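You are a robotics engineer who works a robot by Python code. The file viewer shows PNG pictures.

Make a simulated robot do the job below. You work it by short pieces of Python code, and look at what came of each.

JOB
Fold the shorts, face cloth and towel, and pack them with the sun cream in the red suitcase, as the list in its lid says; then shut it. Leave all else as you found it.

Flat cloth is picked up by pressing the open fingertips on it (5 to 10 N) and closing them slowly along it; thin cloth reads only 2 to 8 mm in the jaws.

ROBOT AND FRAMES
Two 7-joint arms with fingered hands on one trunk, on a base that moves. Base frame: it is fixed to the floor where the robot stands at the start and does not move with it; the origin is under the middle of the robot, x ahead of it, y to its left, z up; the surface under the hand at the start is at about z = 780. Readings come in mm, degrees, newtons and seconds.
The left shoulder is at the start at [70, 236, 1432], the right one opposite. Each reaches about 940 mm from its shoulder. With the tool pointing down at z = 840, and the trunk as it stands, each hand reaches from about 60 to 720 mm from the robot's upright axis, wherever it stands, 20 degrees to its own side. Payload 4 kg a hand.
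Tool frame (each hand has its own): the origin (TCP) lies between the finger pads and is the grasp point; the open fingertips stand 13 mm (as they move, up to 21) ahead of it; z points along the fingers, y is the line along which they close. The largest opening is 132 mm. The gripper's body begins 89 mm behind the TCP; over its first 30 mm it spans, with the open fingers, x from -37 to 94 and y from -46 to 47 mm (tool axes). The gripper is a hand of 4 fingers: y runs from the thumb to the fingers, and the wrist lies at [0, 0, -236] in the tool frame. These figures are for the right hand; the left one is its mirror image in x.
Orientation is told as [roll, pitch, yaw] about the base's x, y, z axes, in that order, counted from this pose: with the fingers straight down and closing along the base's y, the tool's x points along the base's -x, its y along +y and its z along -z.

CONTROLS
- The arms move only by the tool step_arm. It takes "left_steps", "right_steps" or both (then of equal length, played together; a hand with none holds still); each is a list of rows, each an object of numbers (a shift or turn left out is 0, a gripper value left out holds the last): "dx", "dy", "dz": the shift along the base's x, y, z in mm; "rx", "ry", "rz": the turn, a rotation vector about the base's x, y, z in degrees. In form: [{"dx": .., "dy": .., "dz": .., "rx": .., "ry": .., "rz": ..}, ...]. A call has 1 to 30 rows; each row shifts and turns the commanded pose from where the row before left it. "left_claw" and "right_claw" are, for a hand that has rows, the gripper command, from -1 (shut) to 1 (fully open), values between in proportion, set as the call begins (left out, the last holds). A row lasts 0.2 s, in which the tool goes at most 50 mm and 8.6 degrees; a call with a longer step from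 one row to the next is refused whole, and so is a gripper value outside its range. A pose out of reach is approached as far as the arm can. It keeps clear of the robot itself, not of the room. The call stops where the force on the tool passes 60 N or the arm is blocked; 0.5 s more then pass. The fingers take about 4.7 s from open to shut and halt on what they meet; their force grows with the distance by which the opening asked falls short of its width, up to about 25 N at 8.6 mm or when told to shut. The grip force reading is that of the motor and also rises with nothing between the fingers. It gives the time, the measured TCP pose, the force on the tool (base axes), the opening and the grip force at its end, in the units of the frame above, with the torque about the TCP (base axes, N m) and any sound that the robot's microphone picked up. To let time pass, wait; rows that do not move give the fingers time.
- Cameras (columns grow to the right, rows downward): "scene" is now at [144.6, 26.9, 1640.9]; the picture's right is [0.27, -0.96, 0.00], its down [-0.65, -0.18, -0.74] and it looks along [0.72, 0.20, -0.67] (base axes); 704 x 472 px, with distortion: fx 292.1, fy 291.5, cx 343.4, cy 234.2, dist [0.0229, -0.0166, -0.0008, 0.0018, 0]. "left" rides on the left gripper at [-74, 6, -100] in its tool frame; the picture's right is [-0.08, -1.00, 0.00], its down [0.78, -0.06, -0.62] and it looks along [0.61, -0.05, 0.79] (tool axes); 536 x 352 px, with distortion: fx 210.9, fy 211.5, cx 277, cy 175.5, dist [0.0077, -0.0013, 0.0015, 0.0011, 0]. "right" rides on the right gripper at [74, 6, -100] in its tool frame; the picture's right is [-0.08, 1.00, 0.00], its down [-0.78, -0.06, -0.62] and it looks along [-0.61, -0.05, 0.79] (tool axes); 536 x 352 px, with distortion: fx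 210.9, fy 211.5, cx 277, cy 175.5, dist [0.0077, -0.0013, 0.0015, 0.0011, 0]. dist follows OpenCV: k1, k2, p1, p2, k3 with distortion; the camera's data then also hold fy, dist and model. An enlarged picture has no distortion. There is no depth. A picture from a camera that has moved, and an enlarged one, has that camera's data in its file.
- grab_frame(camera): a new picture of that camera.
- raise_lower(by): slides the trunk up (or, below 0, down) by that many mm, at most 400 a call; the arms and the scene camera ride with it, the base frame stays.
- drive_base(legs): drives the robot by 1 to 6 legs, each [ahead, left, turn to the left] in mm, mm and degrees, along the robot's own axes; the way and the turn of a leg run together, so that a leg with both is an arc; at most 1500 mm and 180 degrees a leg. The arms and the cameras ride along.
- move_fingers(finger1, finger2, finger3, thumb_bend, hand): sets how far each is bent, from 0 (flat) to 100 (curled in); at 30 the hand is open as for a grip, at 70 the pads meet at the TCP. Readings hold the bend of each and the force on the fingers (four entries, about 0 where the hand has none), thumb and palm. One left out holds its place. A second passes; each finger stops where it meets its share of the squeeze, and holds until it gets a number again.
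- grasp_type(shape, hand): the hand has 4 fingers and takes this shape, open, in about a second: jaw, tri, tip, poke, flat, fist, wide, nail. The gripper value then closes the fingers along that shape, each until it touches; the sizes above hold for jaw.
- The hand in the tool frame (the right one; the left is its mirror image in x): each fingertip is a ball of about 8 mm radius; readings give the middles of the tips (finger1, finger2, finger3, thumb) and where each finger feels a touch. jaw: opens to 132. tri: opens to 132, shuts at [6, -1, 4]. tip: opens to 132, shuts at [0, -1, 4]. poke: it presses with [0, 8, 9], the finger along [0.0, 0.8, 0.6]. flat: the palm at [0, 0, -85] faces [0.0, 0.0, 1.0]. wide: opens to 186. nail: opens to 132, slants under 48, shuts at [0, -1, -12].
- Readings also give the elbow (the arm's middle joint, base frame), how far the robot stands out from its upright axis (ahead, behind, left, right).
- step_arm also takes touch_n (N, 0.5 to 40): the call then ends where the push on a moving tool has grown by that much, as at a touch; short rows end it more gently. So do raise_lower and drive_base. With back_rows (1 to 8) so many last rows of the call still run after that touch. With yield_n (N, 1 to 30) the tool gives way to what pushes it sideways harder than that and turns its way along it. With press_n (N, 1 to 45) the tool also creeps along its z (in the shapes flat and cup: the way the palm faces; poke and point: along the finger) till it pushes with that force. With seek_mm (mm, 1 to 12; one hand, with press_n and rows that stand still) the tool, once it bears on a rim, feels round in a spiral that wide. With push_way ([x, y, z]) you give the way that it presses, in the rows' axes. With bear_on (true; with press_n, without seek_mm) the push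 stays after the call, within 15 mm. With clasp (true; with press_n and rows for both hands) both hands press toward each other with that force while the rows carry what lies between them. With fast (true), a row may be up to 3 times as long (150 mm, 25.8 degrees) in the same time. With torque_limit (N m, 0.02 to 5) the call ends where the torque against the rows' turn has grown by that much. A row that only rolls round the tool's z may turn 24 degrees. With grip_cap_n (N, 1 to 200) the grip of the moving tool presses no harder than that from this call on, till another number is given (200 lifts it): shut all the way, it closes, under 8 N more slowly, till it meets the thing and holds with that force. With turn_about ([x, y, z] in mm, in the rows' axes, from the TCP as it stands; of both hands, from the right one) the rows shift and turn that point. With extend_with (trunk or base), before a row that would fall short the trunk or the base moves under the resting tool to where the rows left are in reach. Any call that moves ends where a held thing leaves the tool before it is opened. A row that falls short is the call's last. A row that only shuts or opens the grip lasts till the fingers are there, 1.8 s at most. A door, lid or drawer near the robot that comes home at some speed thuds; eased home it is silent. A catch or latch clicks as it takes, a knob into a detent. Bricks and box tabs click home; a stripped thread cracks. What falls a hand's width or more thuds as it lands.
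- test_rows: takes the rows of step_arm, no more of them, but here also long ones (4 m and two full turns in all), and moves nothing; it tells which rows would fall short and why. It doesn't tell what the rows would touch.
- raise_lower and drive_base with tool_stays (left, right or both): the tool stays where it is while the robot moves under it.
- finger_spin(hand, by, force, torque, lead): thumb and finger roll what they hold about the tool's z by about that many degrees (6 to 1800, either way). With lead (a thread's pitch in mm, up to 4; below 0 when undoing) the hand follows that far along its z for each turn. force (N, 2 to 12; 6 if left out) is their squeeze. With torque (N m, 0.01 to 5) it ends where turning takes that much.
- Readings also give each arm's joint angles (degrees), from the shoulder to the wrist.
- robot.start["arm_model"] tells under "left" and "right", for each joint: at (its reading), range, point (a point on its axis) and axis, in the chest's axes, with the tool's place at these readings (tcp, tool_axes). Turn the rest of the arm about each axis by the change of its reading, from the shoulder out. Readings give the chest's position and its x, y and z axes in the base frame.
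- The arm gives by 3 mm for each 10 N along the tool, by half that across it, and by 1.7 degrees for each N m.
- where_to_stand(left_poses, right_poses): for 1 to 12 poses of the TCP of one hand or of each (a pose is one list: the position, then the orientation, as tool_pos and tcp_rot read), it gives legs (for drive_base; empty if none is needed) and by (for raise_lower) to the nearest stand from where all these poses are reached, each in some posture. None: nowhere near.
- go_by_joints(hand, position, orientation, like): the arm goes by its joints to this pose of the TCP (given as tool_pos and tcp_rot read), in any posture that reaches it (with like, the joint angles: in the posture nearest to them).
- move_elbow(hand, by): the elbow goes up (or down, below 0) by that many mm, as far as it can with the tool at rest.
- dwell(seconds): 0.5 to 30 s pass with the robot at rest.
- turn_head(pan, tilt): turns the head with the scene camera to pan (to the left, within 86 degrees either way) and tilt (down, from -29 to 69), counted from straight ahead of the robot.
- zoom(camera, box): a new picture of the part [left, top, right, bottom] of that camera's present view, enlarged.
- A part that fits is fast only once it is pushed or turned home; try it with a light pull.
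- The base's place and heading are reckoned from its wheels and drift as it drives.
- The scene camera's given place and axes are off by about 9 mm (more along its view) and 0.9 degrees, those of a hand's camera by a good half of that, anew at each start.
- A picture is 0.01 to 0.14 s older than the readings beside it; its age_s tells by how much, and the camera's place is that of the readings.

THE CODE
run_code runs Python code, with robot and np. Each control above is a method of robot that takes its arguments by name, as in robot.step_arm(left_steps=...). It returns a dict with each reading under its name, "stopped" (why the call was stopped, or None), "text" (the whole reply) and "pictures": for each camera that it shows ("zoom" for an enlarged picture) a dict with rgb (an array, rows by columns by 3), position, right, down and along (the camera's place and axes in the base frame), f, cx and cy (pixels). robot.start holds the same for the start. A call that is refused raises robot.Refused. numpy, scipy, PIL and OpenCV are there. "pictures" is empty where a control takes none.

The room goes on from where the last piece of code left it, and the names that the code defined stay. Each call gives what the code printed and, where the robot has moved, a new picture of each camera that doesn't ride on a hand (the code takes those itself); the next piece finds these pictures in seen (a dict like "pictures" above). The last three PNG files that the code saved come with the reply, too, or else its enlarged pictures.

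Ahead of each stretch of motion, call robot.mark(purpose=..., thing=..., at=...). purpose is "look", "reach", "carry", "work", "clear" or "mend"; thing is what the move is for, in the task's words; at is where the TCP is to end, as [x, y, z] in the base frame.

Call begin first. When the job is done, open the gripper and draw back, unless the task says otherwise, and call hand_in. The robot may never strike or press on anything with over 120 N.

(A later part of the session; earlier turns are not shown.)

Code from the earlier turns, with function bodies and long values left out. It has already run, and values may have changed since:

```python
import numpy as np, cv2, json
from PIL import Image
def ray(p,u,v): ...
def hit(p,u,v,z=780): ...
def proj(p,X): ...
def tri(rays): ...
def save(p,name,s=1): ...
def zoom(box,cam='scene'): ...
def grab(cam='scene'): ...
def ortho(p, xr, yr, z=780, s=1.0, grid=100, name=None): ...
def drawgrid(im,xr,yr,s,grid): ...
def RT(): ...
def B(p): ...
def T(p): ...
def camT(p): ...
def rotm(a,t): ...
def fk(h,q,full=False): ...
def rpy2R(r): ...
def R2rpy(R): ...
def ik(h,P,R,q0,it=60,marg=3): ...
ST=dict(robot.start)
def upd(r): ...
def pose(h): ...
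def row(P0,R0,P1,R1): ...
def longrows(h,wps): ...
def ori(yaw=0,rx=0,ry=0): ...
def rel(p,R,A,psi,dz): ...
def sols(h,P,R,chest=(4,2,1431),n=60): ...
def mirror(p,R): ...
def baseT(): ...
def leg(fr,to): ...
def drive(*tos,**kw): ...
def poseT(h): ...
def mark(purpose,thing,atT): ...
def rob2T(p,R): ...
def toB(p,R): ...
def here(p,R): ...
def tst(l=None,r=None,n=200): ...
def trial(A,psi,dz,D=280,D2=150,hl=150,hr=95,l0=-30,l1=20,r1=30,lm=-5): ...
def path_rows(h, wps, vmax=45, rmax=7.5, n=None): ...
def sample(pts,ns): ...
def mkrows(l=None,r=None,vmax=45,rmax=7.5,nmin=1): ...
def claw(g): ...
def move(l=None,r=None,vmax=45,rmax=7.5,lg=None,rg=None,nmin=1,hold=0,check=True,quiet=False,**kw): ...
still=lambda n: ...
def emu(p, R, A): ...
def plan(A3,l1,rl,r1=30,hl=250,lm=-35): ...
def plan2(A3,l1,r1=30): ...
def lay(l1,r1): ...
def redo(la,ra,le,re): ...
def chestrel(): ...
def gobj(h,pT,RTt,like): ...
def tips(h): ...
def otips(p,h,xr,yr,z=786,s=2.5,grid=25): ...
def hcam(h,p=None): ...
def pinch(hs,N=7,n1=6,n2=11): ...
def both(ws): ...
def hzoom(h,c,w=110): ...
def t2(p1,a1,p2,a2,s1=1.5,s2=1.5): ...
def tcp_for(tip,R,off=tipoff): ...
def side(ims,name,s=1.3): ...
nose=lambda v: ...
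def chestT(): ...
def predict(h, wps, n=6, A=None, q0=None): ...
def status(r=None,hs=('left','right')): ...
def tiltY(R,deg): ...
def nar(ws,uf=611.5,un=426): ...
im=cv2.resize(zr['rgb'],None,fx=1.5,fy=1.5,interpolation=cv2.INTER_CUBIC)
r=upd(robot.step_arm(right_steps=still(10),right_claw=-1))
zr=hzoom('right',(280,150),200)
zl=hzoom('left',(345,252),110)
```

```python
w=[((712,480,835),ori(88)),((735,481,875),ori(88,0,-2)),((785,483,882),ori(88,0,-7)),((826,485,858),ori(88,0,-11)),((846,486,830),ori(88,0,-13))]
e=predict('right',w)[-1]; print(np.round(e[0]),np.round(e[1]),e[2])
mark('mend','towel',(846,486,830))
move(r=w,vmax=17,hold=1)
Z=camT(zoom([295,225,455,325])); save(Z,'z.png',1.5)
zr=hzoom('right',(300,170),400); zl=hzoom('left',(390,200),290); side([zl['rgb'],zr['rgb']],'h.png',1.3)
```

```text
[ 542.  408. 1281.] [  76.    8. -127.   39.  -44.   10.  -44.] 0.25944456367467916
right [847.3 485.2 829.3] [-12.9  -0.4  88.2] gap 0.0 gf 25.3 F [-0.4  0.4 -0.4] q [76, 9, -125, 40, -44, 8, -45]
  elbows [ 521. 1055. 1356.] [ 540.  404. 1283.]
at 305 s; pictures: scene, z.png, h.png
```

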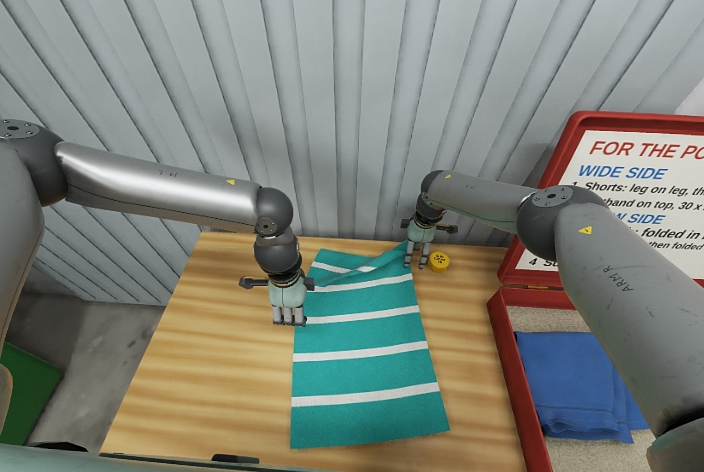

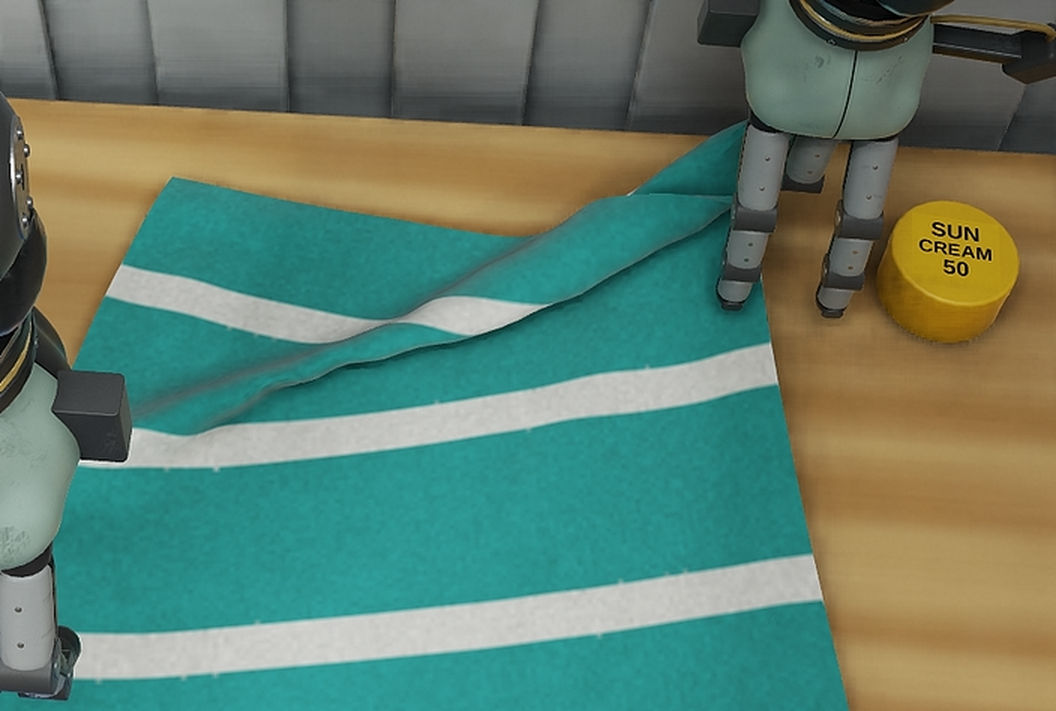

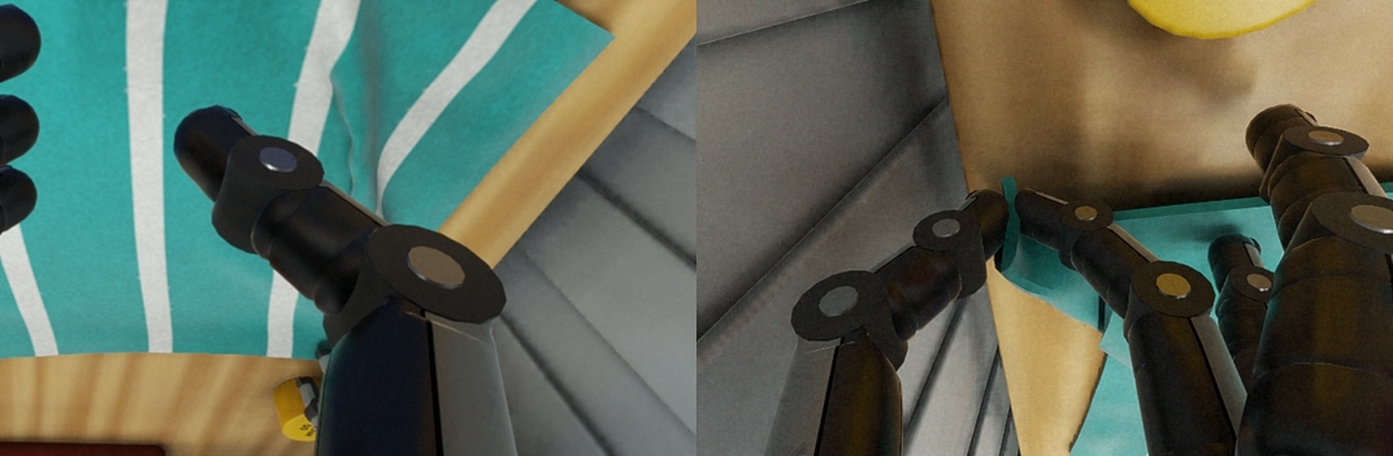

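```python
Z=camT(zoom([365,230,440,280])); save(Z,'z.png',1.5)
zr=hzoom('right',(320,215),200); zl=hzoom('left',(345,262),70); side([zl['rgb'],zr['rgb']],'h.png',1.4)
Sx=camT(grab('scene')); ortho(Sx,(230,930),(350,950),783,1.3,100,'o.png');
```

```text
at 305 s; pictures: z.png, h.png, o.png
```

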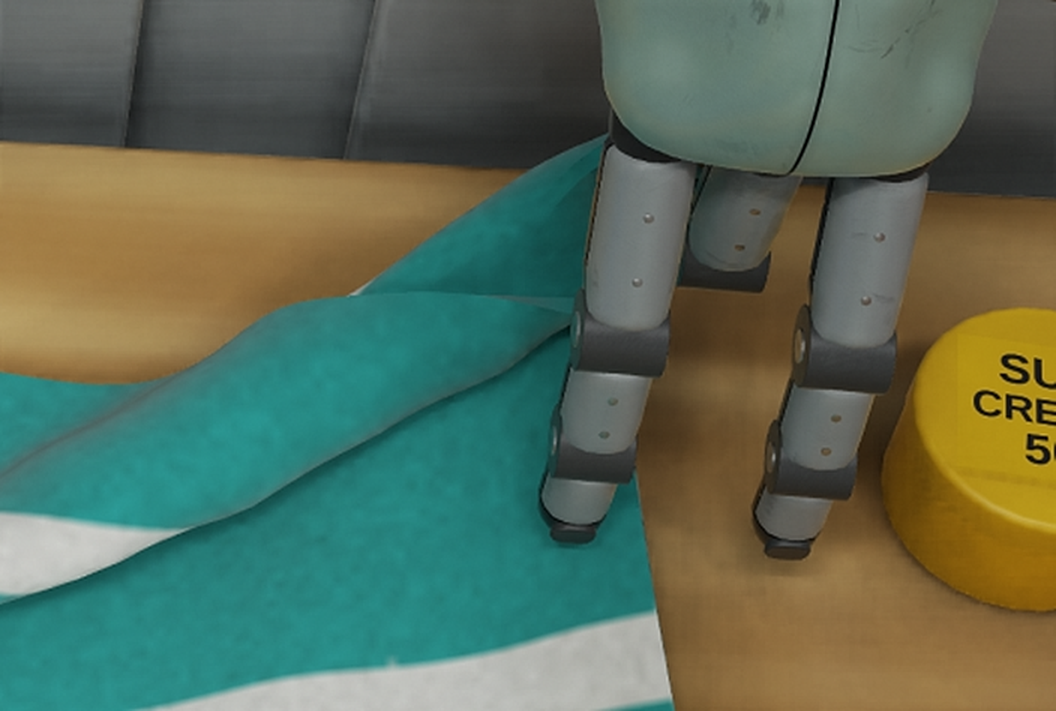

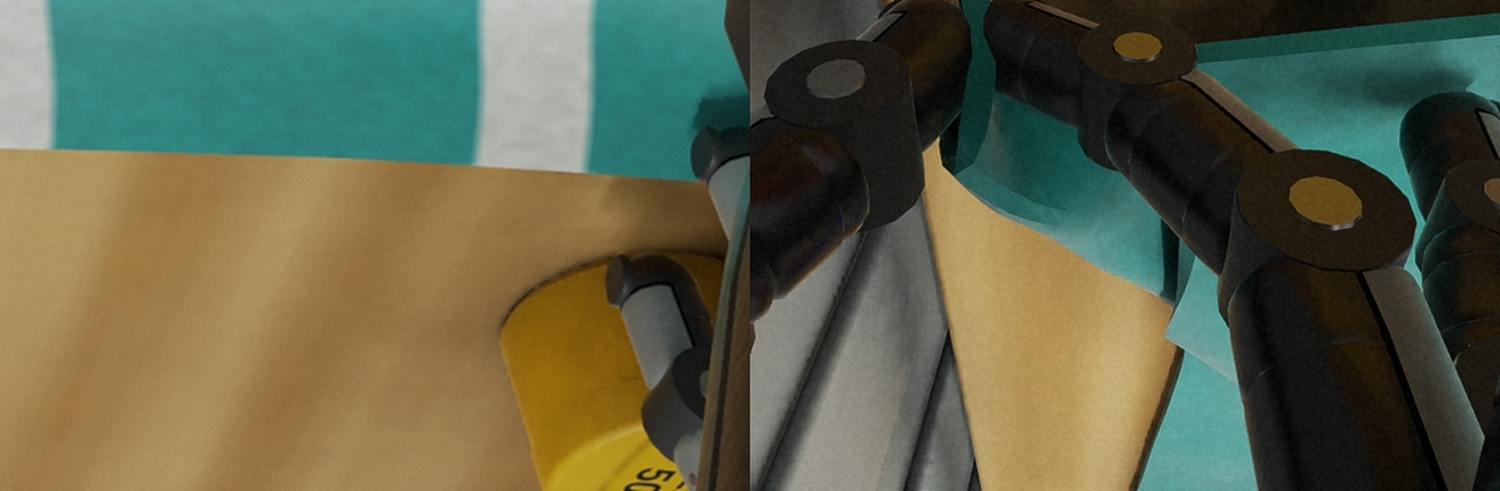

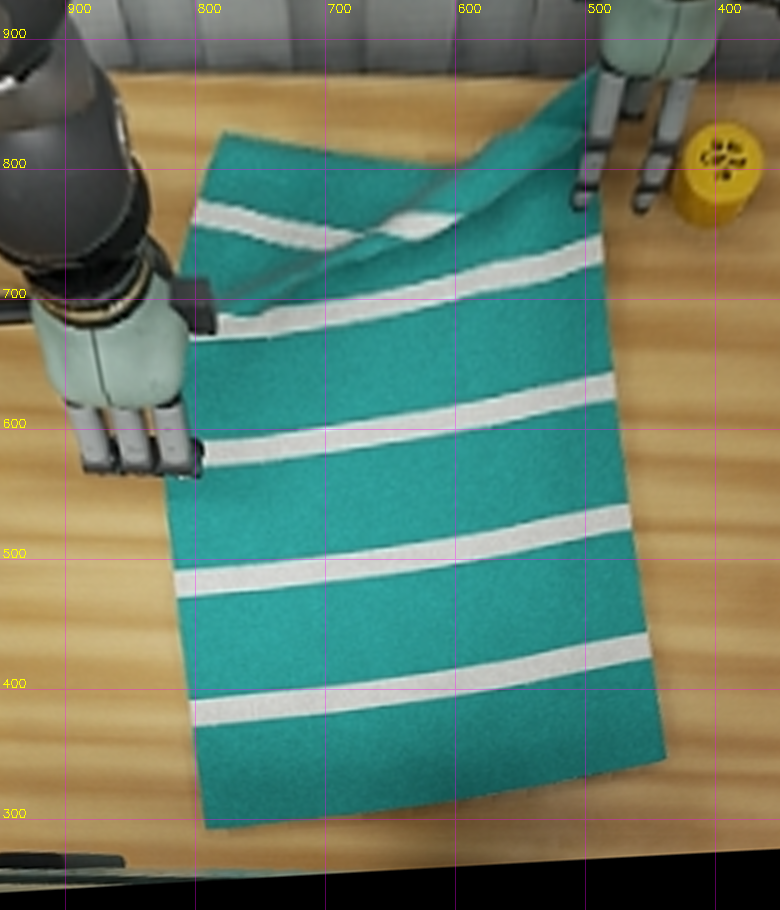

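```python
for u0,v0,u1,v1 in ((470,585,385,597),(450,570,365,580)):
    w=[((500,640,860),ori(90)),((u0,v0,800),ori(90)),((u1,v1,792),ori(90))]
    print(tst([toB(*x) for x in w],None,150)); 
    for e in predict('left',w): print('  ',np.round(e[0]),np.round(e[1]),round(e[2],1))
```

```text
['every row is in reach']
   [ 544.  896. 1284.] [  76.    4. -114.   98.  -67.  -18.    4.] 0.0
   [ 520.  834. 1239.] [  68.   -7. -118.   85.  -63.  -20.    2.] 0.3
   [ 506.  831. 1215.] [  63.   -7. -120.   95.  -65.  -29.   13.] 0.2
['every row is in reach']
   [ 544.  896. 1284.] [  76.    4. -114.   98.  -67.  -18.    4.] 0.0
   [ 514.  818. 1234.] [  66.   -9. -118.   85.  -64.  -21.    5.] 0.0
   [ 497.  810. 1209.] [  62.  -11. -121.   93.  -67.  -29.   16.] 0.2
at 305 s; pictures: scene
```

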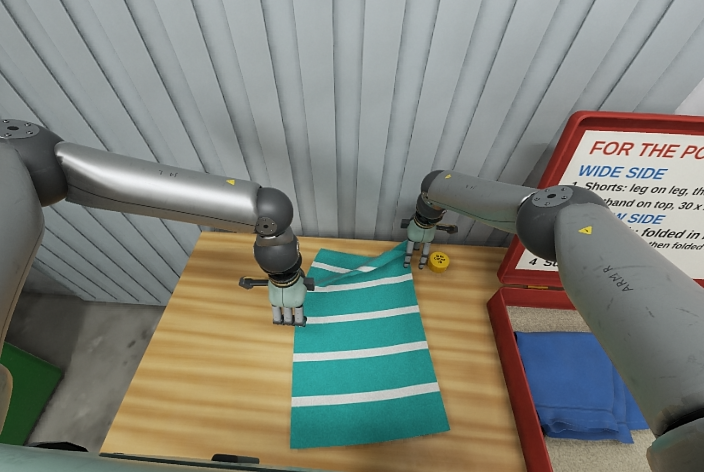

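```python
mark('mend','towel',(368,610,792))
move(l=[((490,640,865),ori(94)),((445,575,812),ori(97)),((440,570,799),ori(97))],vmax=35)
r=upd(robot.step_arm(left_steps=still(4),press_n=5,push_way=[0,0,-1]));status(r)
z=poseT('left')[0][2]
r=move(l=[((368,610,z),ori(90))],vmax=8,press_n=5,push_way=[0,0,-1],check=False); status()
Z=camT(zoom([295,225,455,325])); save(Z,'z.png',1.5)
zr=hzoom('right',(320,215),300); zl=hcam('left'); side([zl['rgb'],zr['rgb']],'h.png',1.4)
```

```text
left [440.  569.5 798.3] [-0.  -0.3 97.1] gap 33.9 gf 0.0 F [-0.3 -0.4  2. ] q [65, -10, -117, 85, -66, -23, 13]
  elbows [ 508.  818. 1228.] [ 541.  405. 1282.]
left [439.8 569.4 797.5] [ 0.1 -0.2 97. ] gap 34.7 gf 0.0 F [0.3 0.1 3.9] q [65, -10, -117, 85, -66, -23, 12]
right [846.8 484.7 828.7] [-12.9  -0.4  88.3] gap 0.0 gf 25.4 F [-0.7  0.2 -0.2] q [76, 9, -125, 39, -44, 9, -45]
  elbows [ 508.  819. 1227.] [ 541.  405. 1282.]
stopped: None {'left_mean force': [0.22, 0.04, 3.19], 'right_mean force': [-0.71, 0.11, -0.22]}
left [371.1 609.2 798.3] [-0.3  0.3 90.3] gap 35.1 gf 0.0 F [ 4.1 -2.3  4.4] q [63, -6, -121, 99, -67, -31, 16]
  elbows [ 505.  839. 1214.] [ 541.  406. 1283.]
left [371.1 609.2 798.3] [-0.3  0.3 90.3] gap 35.1 gf 0.0 F [ 4.1 -2.3  4.4] q [63, -6, -121, 99, -67, -31, 16]
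right [845.4 485.4 828.8] [-12.7  -0.4  88.3] gap 0.0 gf 25.0 F [-3.8  1.  -0.5] q [76, 9, -125, 39, -44, 9, -45]
  elbows [ 505.  839. 1214.] [ 541.  406. 1283.]
at 312 s; pictures: scene, z.png, h.png
```

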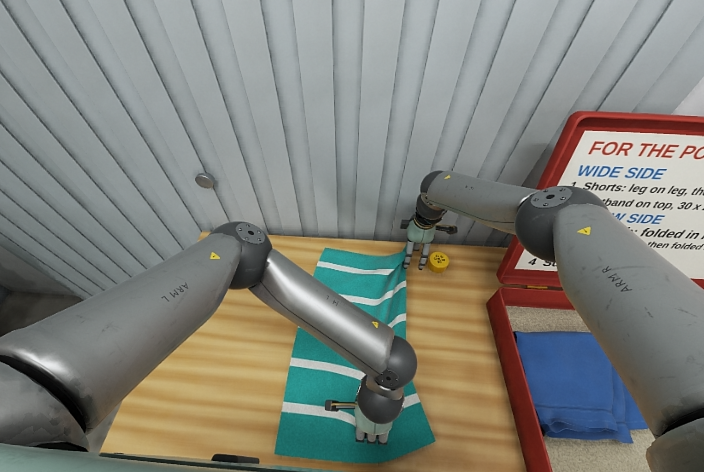

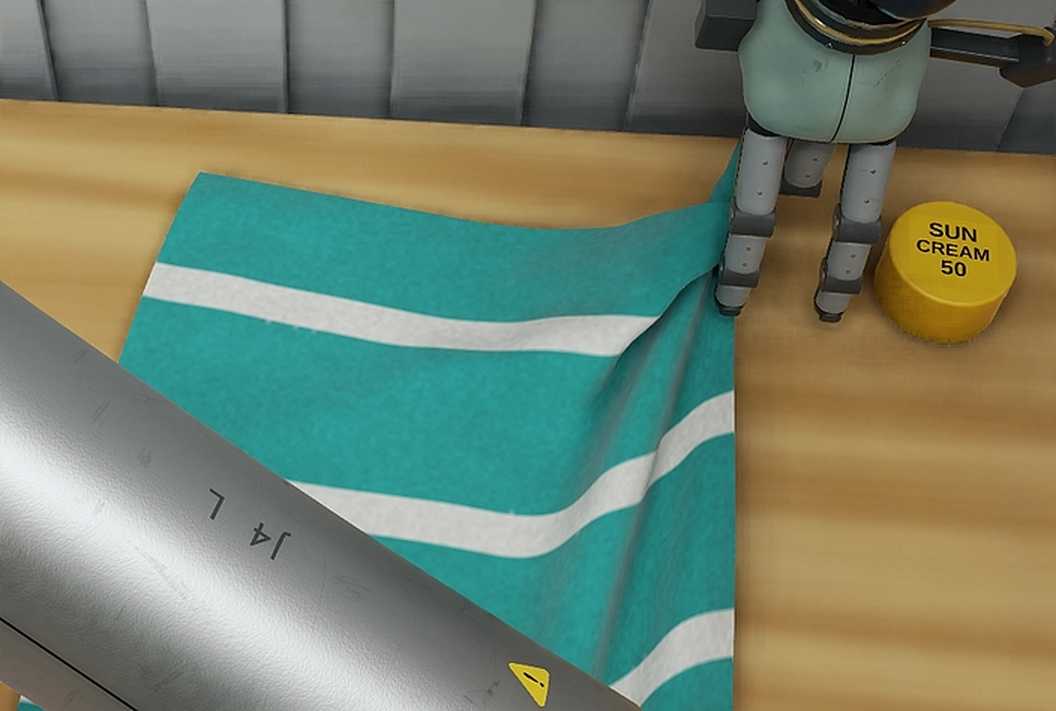

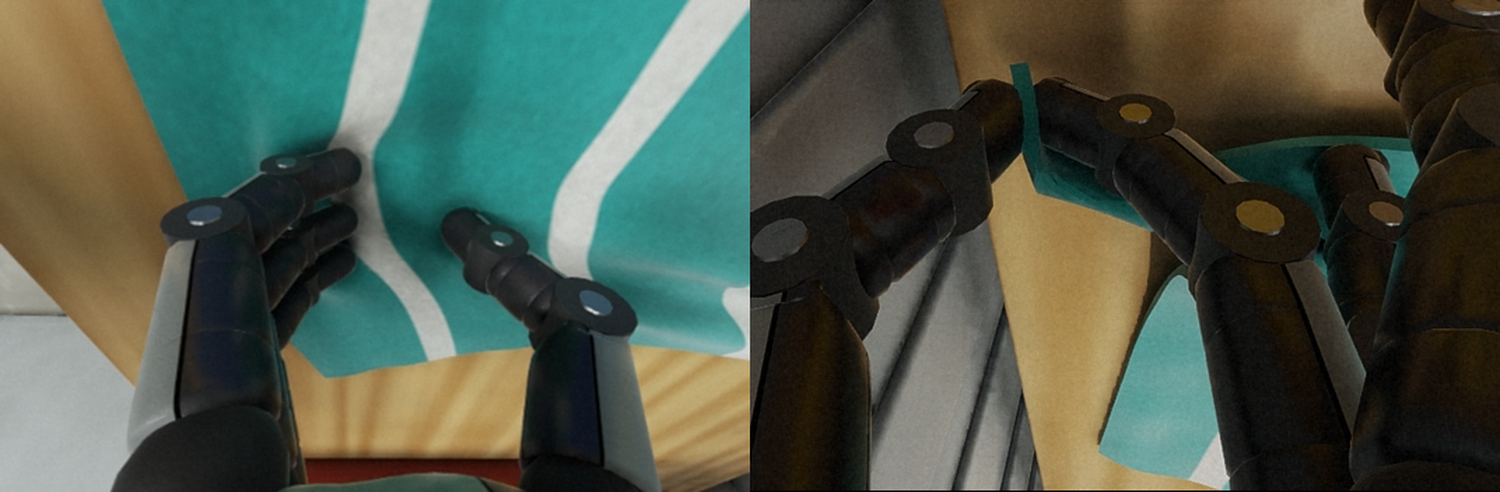

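```python
Z=camT(zoom([375,230,435,290])); save(Z,'z.png',1.5)
zr=hzoom('right',(345,185),200); zl=hzoom('left',(480,230),110); side([zl['rgb'],zr['rgb']],'h.png',1.4)
Sx=camT(grab('scene')); ortho(Sx,(230,930),(350,950),783,1.3,100,'o.png');print(tips('right'))
```

```text
[[770.78533888 465.17425133 808.38812695]
 [842.19389043 485.77017653 822.03461481]
 [770.40497444 510.80795298 808.21320782]
 [855.17173117 485.45530478 826.29331245]]
at 312 s; pictures: z.png, h.png, o.png
```

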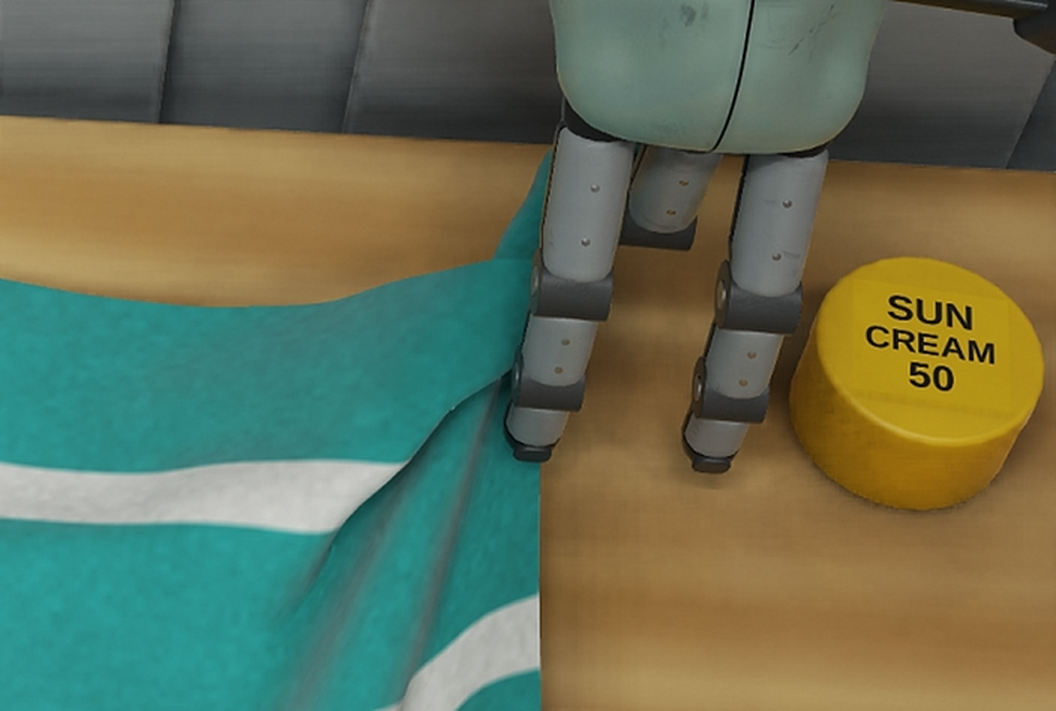

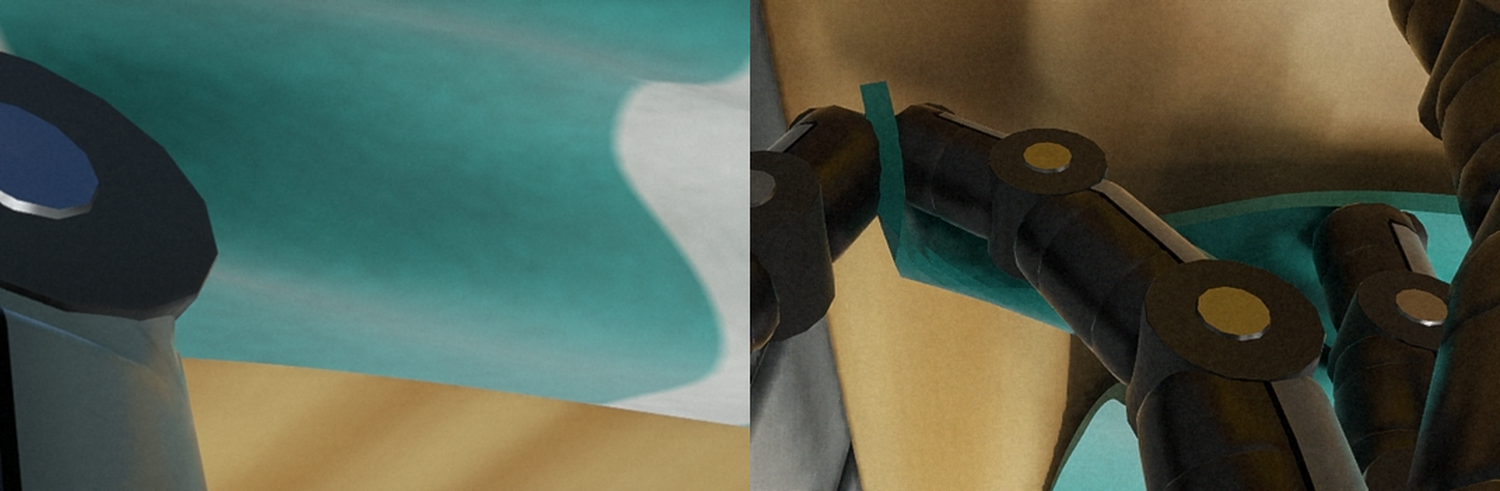

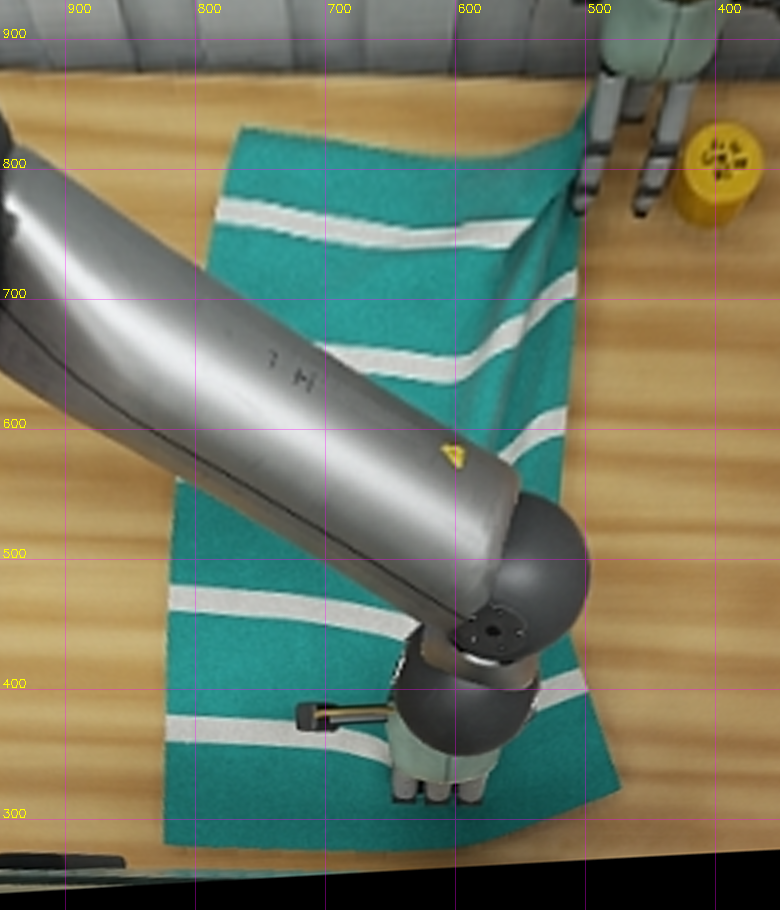

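```python
zL=poseT('left')[0][2]
wr=[((800,490,880),ori(88,0,-7)),((745,497,920),ori(45,0,-2)),((705,500,935),ori(-20)),((700,500,935),ori(-100))]
wl=[((355,611,zL),ori(90)),((335,612,zL),ori(90)),((322,612,zL),ori(90)),((322,612,zL),ori(90))]
for e in predict('right',wr): print('  ',np.round(e[0]),np.round(e[1]),round(e[2],1))
print(tst([toB(*x) for x in wl],[toB(*x) for x in wr],150))
rows=mkrows(wl,wr,20,8.3); print(len(rows['left_steps']))
```

```text
[ 547.  364. 1329.] [  84.   15. -121.   57.  -54.    7.  -40.] 0.2
   [ 537.  322. 1335.] [  83.   23. -108.   70.  -67.   -1.    4.] 0.0
   [ 523.  295. 1313.] [ 78.  28. -95.  79. -78.  -9.  71.] 0.0
   [ 515.  292. 1288.] [ 72.  28. -85.  79. -83. -15. 149.] 0.1
['every row is in reach']
28
at 312 s; pictures: scene
```

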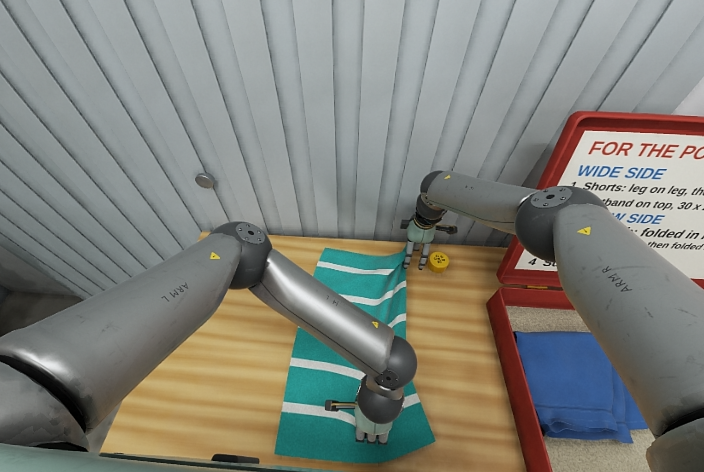

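```python
mark('mend','towel',(705,500,935))
move(l=wl[:3],r=[wr[0],((745,497,920),ori(60,0,-2)),((705,500,935),ori(30))],vmax=20,rmax=8.3); 
Z=camT(zoom([310,225,460,325])); save(Z,'z.png',1.5)
zr=hzoom('right',(290,150),400); zl=hcam('left'); side([zl['rgb'],zr['rgb']],'h.png',1.4)
```

```text
left [320.9 611.9 798.2] [ 0.4 -0.3 89.7] gap 34.7 gf 0.0 F [2.6 0.2 5.3] q [60, -9, -122, 102, -70, -35, 23]
right [706.4 499.1 935.5] [-0.3  0.1 30.1] gap 0.0 gf 25.1 F [-0.2  0.1 -0.5] q [84, 27, -105, 81, -72, -3, 24]
  elbows [ 492.  823. 1197.] [ 528.  300. 1342.]
at 315 s; pictures: scene, z.png, h.png
```

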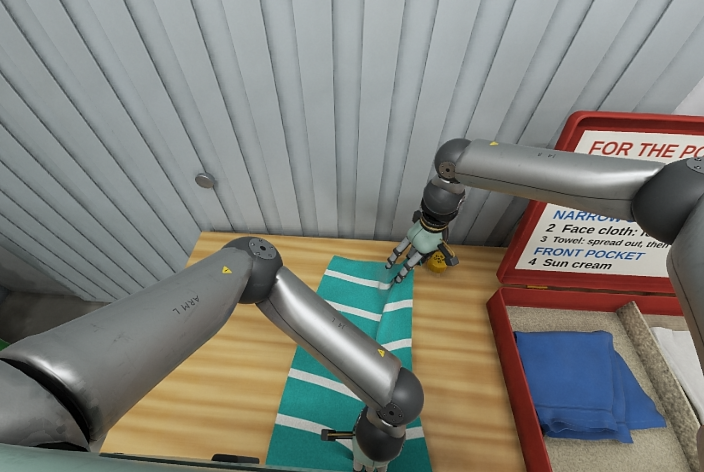

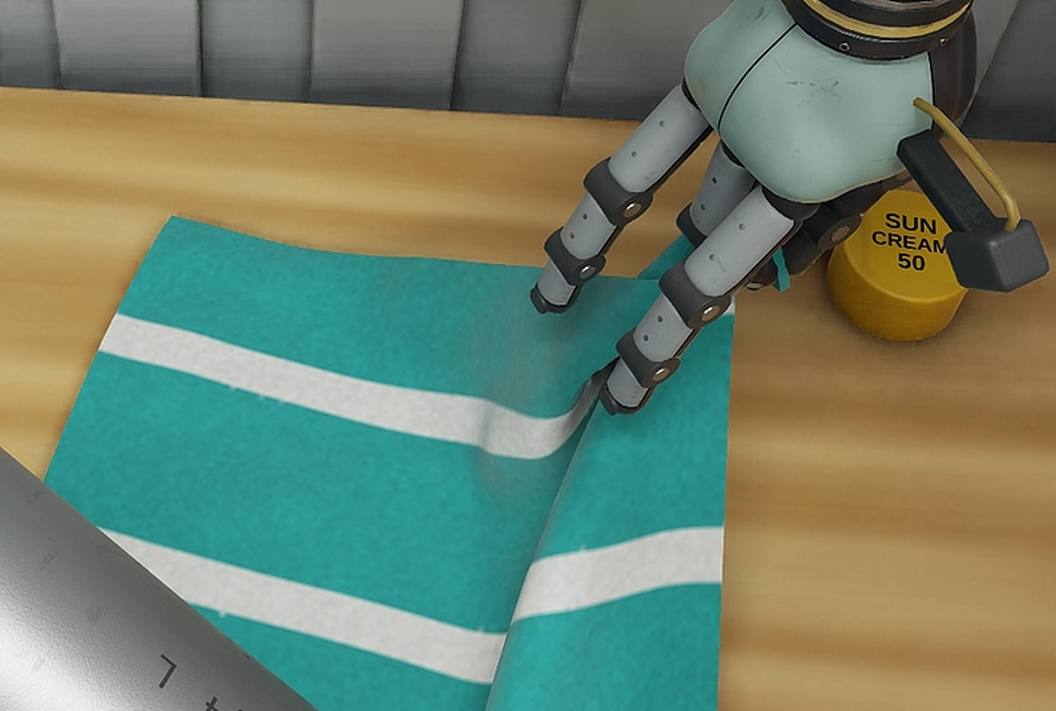

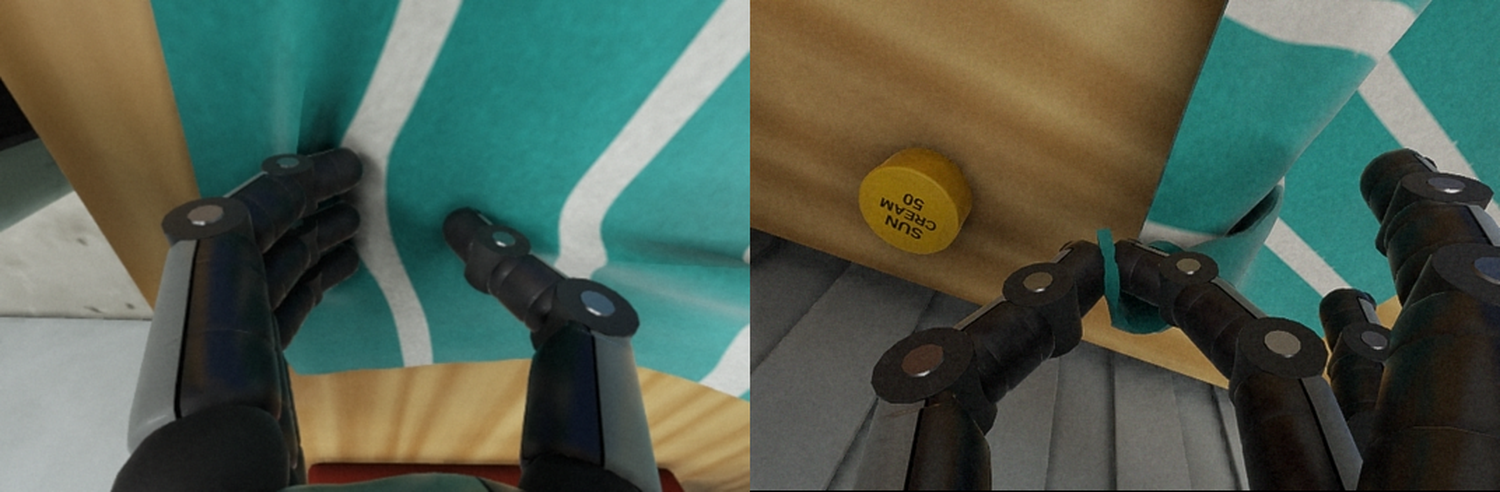

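```python
move(r=[((702,498,938),ori(-35)),((700,497,938),ori(-105))],vmax=20,rmax=8.3); 
Z=camT(zoom([345,225,455,305])); save(Z,'z.png',1.5)
zr=hzoom('right',(270,150),400); side([zr['rgb']],'h.png',1.4)
```

```text
right [700.2 496.9 938.3] [  -0.2    0.  -105.1] gap 0.0 gf 24.6 F [-0.4  0.4 -0.6] q [81, 29, -100, 82, -75, -6, 158]
  elbows [ 492.  824. 1197.] [ 522.  291. 1331.]
at 319 s; pictures: scene, z.png, h.png
```

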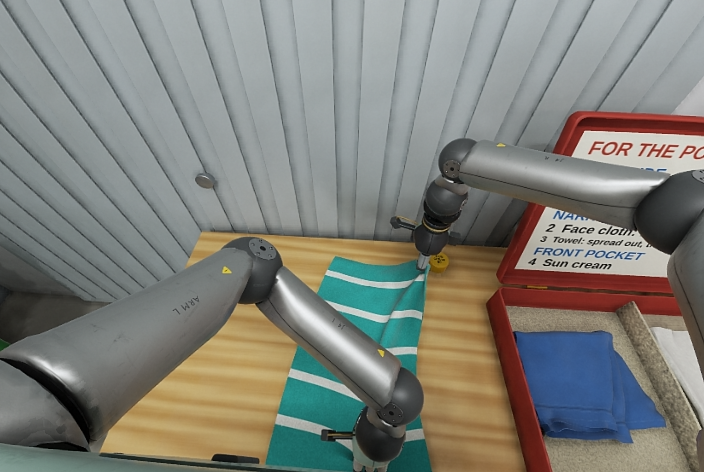

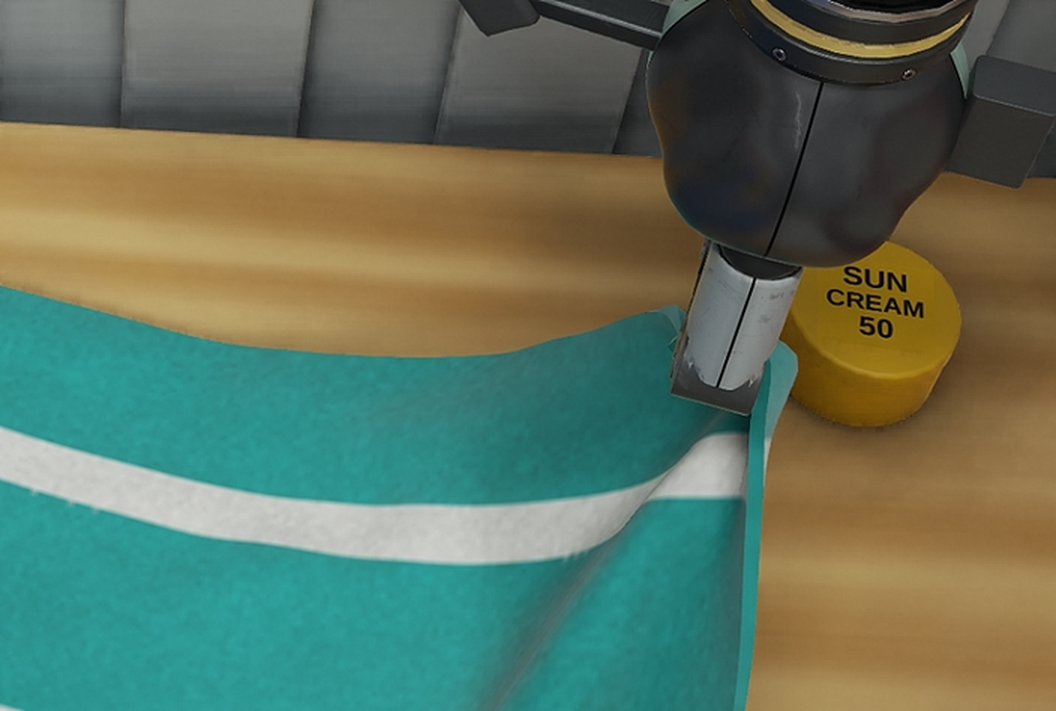

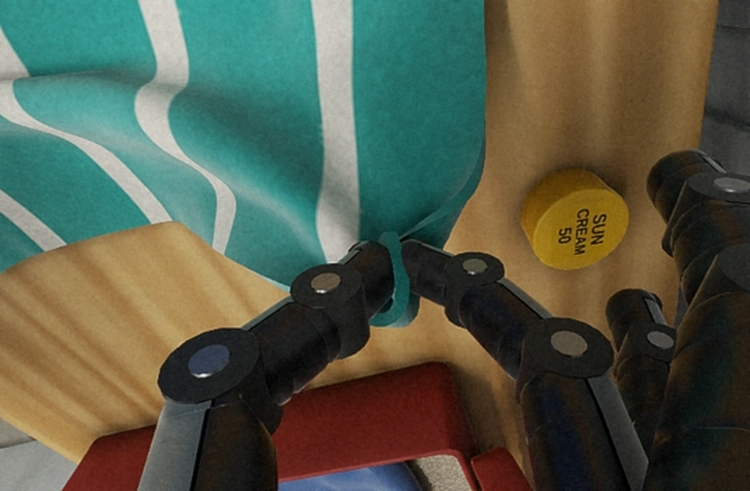

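```python
Rr=hcam('right');Sx=camT(grab('scene'));L=hcam('left')
side([ortho(p,(170,930),(350,900),785,1.1,100) for p in (Sx,Rr,L)],'o.png',1)
```

```text
at 319 s; pictures: o.png
```

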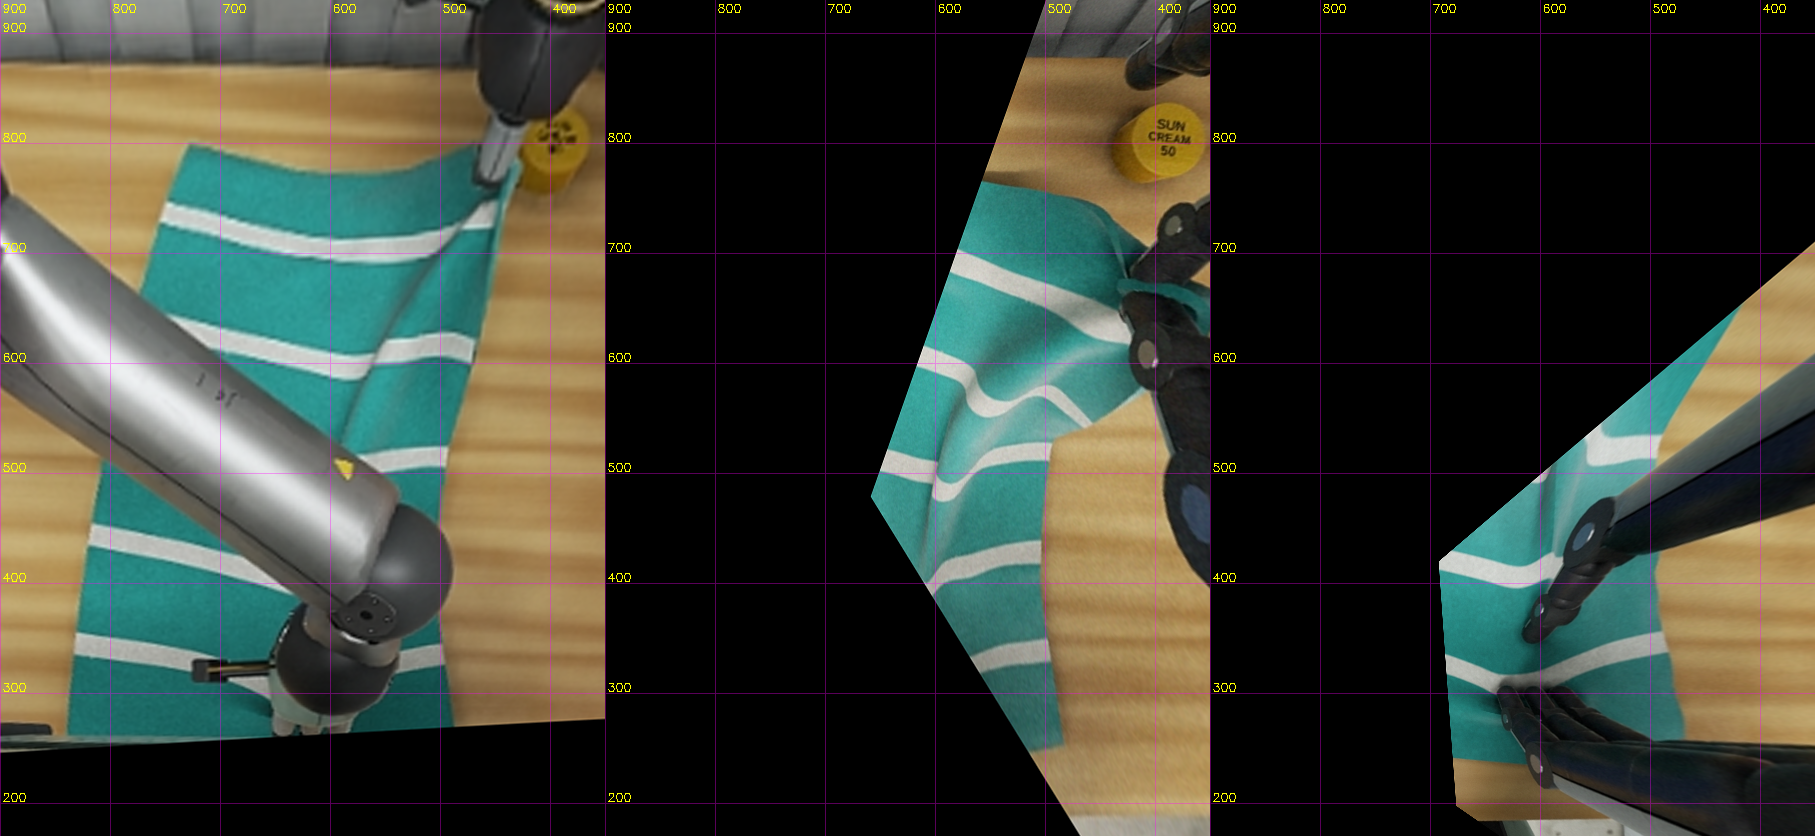

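```python
mark('mend','towel',(790,478,815))
wl=[((325,613,850),ori(90)),((520,660,890),ori(90)),((720,700,850),ori(88)),((762,700,815),ori(85)),((762,700,802),ori(85))]
wr=[((708,495,935),ori(-105)),((750,487,905),ori(-103)),((780,480,855),ori(-101,0,-2)),((789,478,826),ori(-100,0,-3)),((790,478,816),ori(-100,0,-3))]
for h,w in (('left',wl),('right',wr)):
  for e in predict(h,w): print('  ',np.round(e[0]),np.round(e[1]),round(e[2],1))
move(l=wl,r=wr,vmax=40)
Sx=camT(grab('scene'));L=hcam('left');Rr=hcam('right')
side([ortho(Sx,(170,930),(350,900),785,1.1,100),otips(L,'left',(560,860),(600,900),785,2.75,50)],'o.png',1)
```

```text
[ 508.  821. 1224.] [  64.   -9. -118.  110.  -77.  -32.   31.] 0.1
   [ 546.  924. 1299.] [  77.    9. -110.  101.  -71.  -16.    2.] 0.0
   [ 545.  880. 1294.] [  77.    1. -115.   54.  -62.    4.  -36.] 0.1
   [ 508.  786. 1247.] [  69.  -15. -133.   17.  -56.   26.  -47.] 0.1
   [ 501.  781. 1236.] [  67.  -17. -143.   15.  -50.   33.  -40.] 0.1
   [ 526.  295. 1328.] [  81.   28. -100.   79.  -74.   -5.  156.] 0.0
   [ 536.  330. 1315.] [  79.   22. -103.   63.  -70.   -1.  145.] 0.3
   [ 538.  368. 1287.] [  75.   15. -107.   47.  -63.    2.  136.] 0.0
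   [ 535.  391. 1268.] [  72.   11. -110.   38.  -59.    4.  132.] 0.2
   [ 534.  402. 1260.] [  71.    9. -111.   35.  -58.    6.  131.] 0.1
left [764.  700.8 799.9] [-0.  -0.1 85.1] gap 35.1 gf 0.2 F [ 0.4  0.1 -0.1] q [69, -15, -140, 20, -51, 30, -39]
right [790.6 478.8 816.6] [   3.2    0.6 -100.4] gap 0.0 gf 25.3 F [-0.4  0.1 -0.1] q [71, 12, -108, 39, -59, 2, 132]
  elbows [ 508.  792. 1244.] [ 533.  391. 1262.]
at 324 s; pictures: scene, o.png
```

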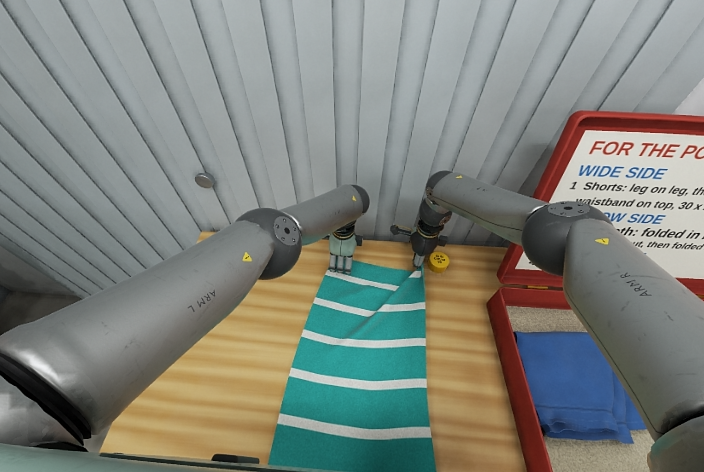

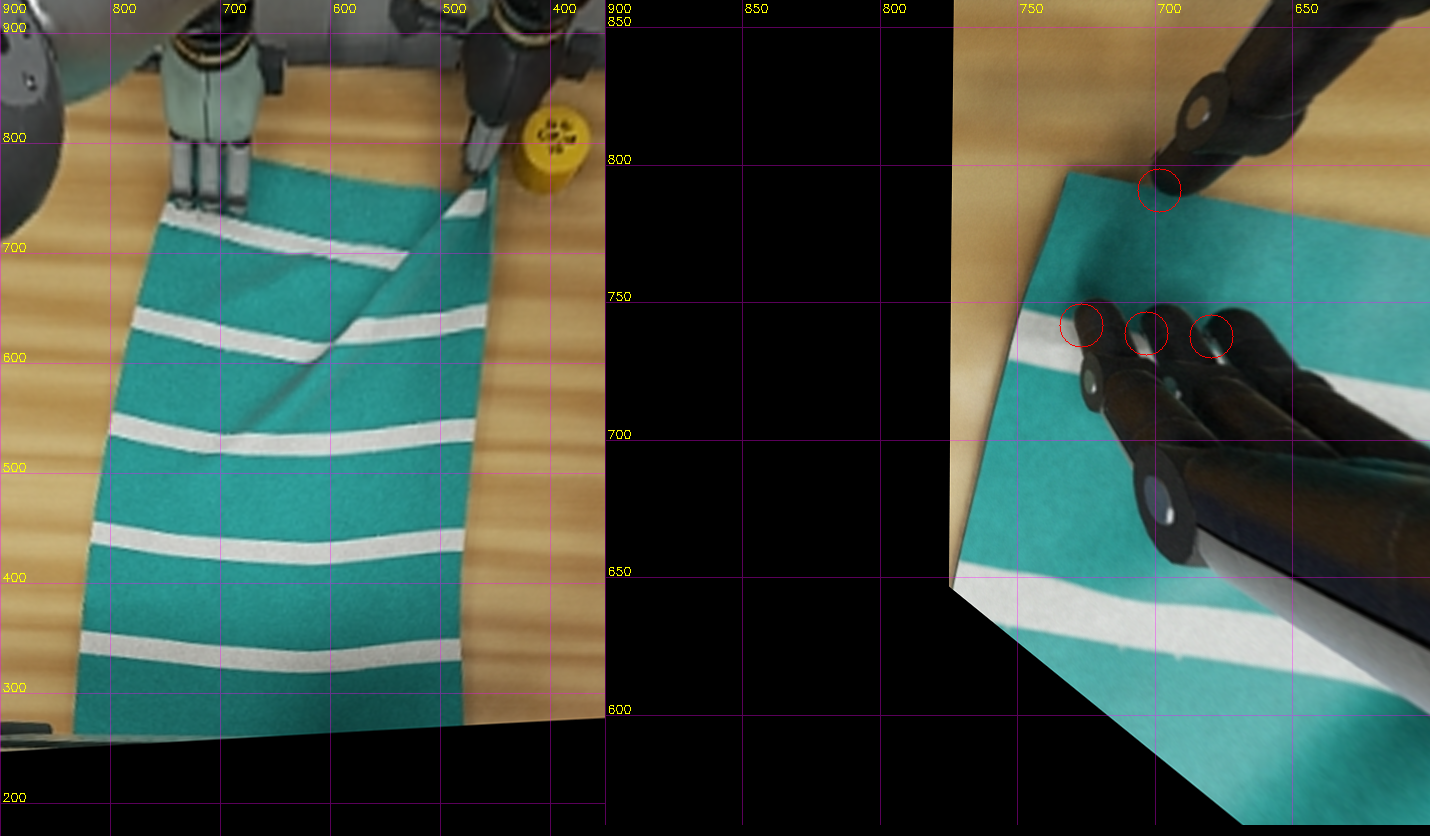

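```python
mark('mend','towel',(776,788,796))
r=upd(robot.step_arm(left_steps=still(4),press_n=4.5,push_way=[0,0,-1]));status(r,['left'])
z=poseT('left')[0][2]
r=move(l=[((776,786,z),ori(93))],vmax=9,press_n=4.5,push_way=[0,0,-1],check=False,quiet=True); status()
Sx=camT(grab('scene'));Z=camT(zoom([290,225,450,330])); save(Z,'z.png',1.5)
ortho(Sx,(170,930),(350,900),785,1.1,100,'o.png');
```

```text
left [763.1 700.5 791.6] [ 0.1 -0.1 85.1] gap 35.1 gf 0.1 F [ 0.2  0.1 -0.2] q [68, -17, -145, 17, -48, 34, -37]
  elbows [ 501.  786. 1235.] [ 533.  391. 1262.]
stopped: None {'left_mean force': [0.25, -0.07, -0.04], 'right_mean force': [-0.4, -0.02, -0.14]}
left [775.4 783.1 790.5] [ 0.   0.5 93. ] gap 35.1 gf 0.0 F [-0.5 -3.8  3.9] q [70, -4, -130, 26, -52, 22, -42]
right [790.3 481.1 816.3] [   3.2    0.9 -100.4] gap 0.0 gf 24.8 F [-0.5  4.3 -0.5] q [71, 12, -108, 39, -59, 3, 132]
  elbows [ 526.  856. 1248.] [ 533.  392. 1262.]
at 328 s; pictures: scene, z.png, o.png
```

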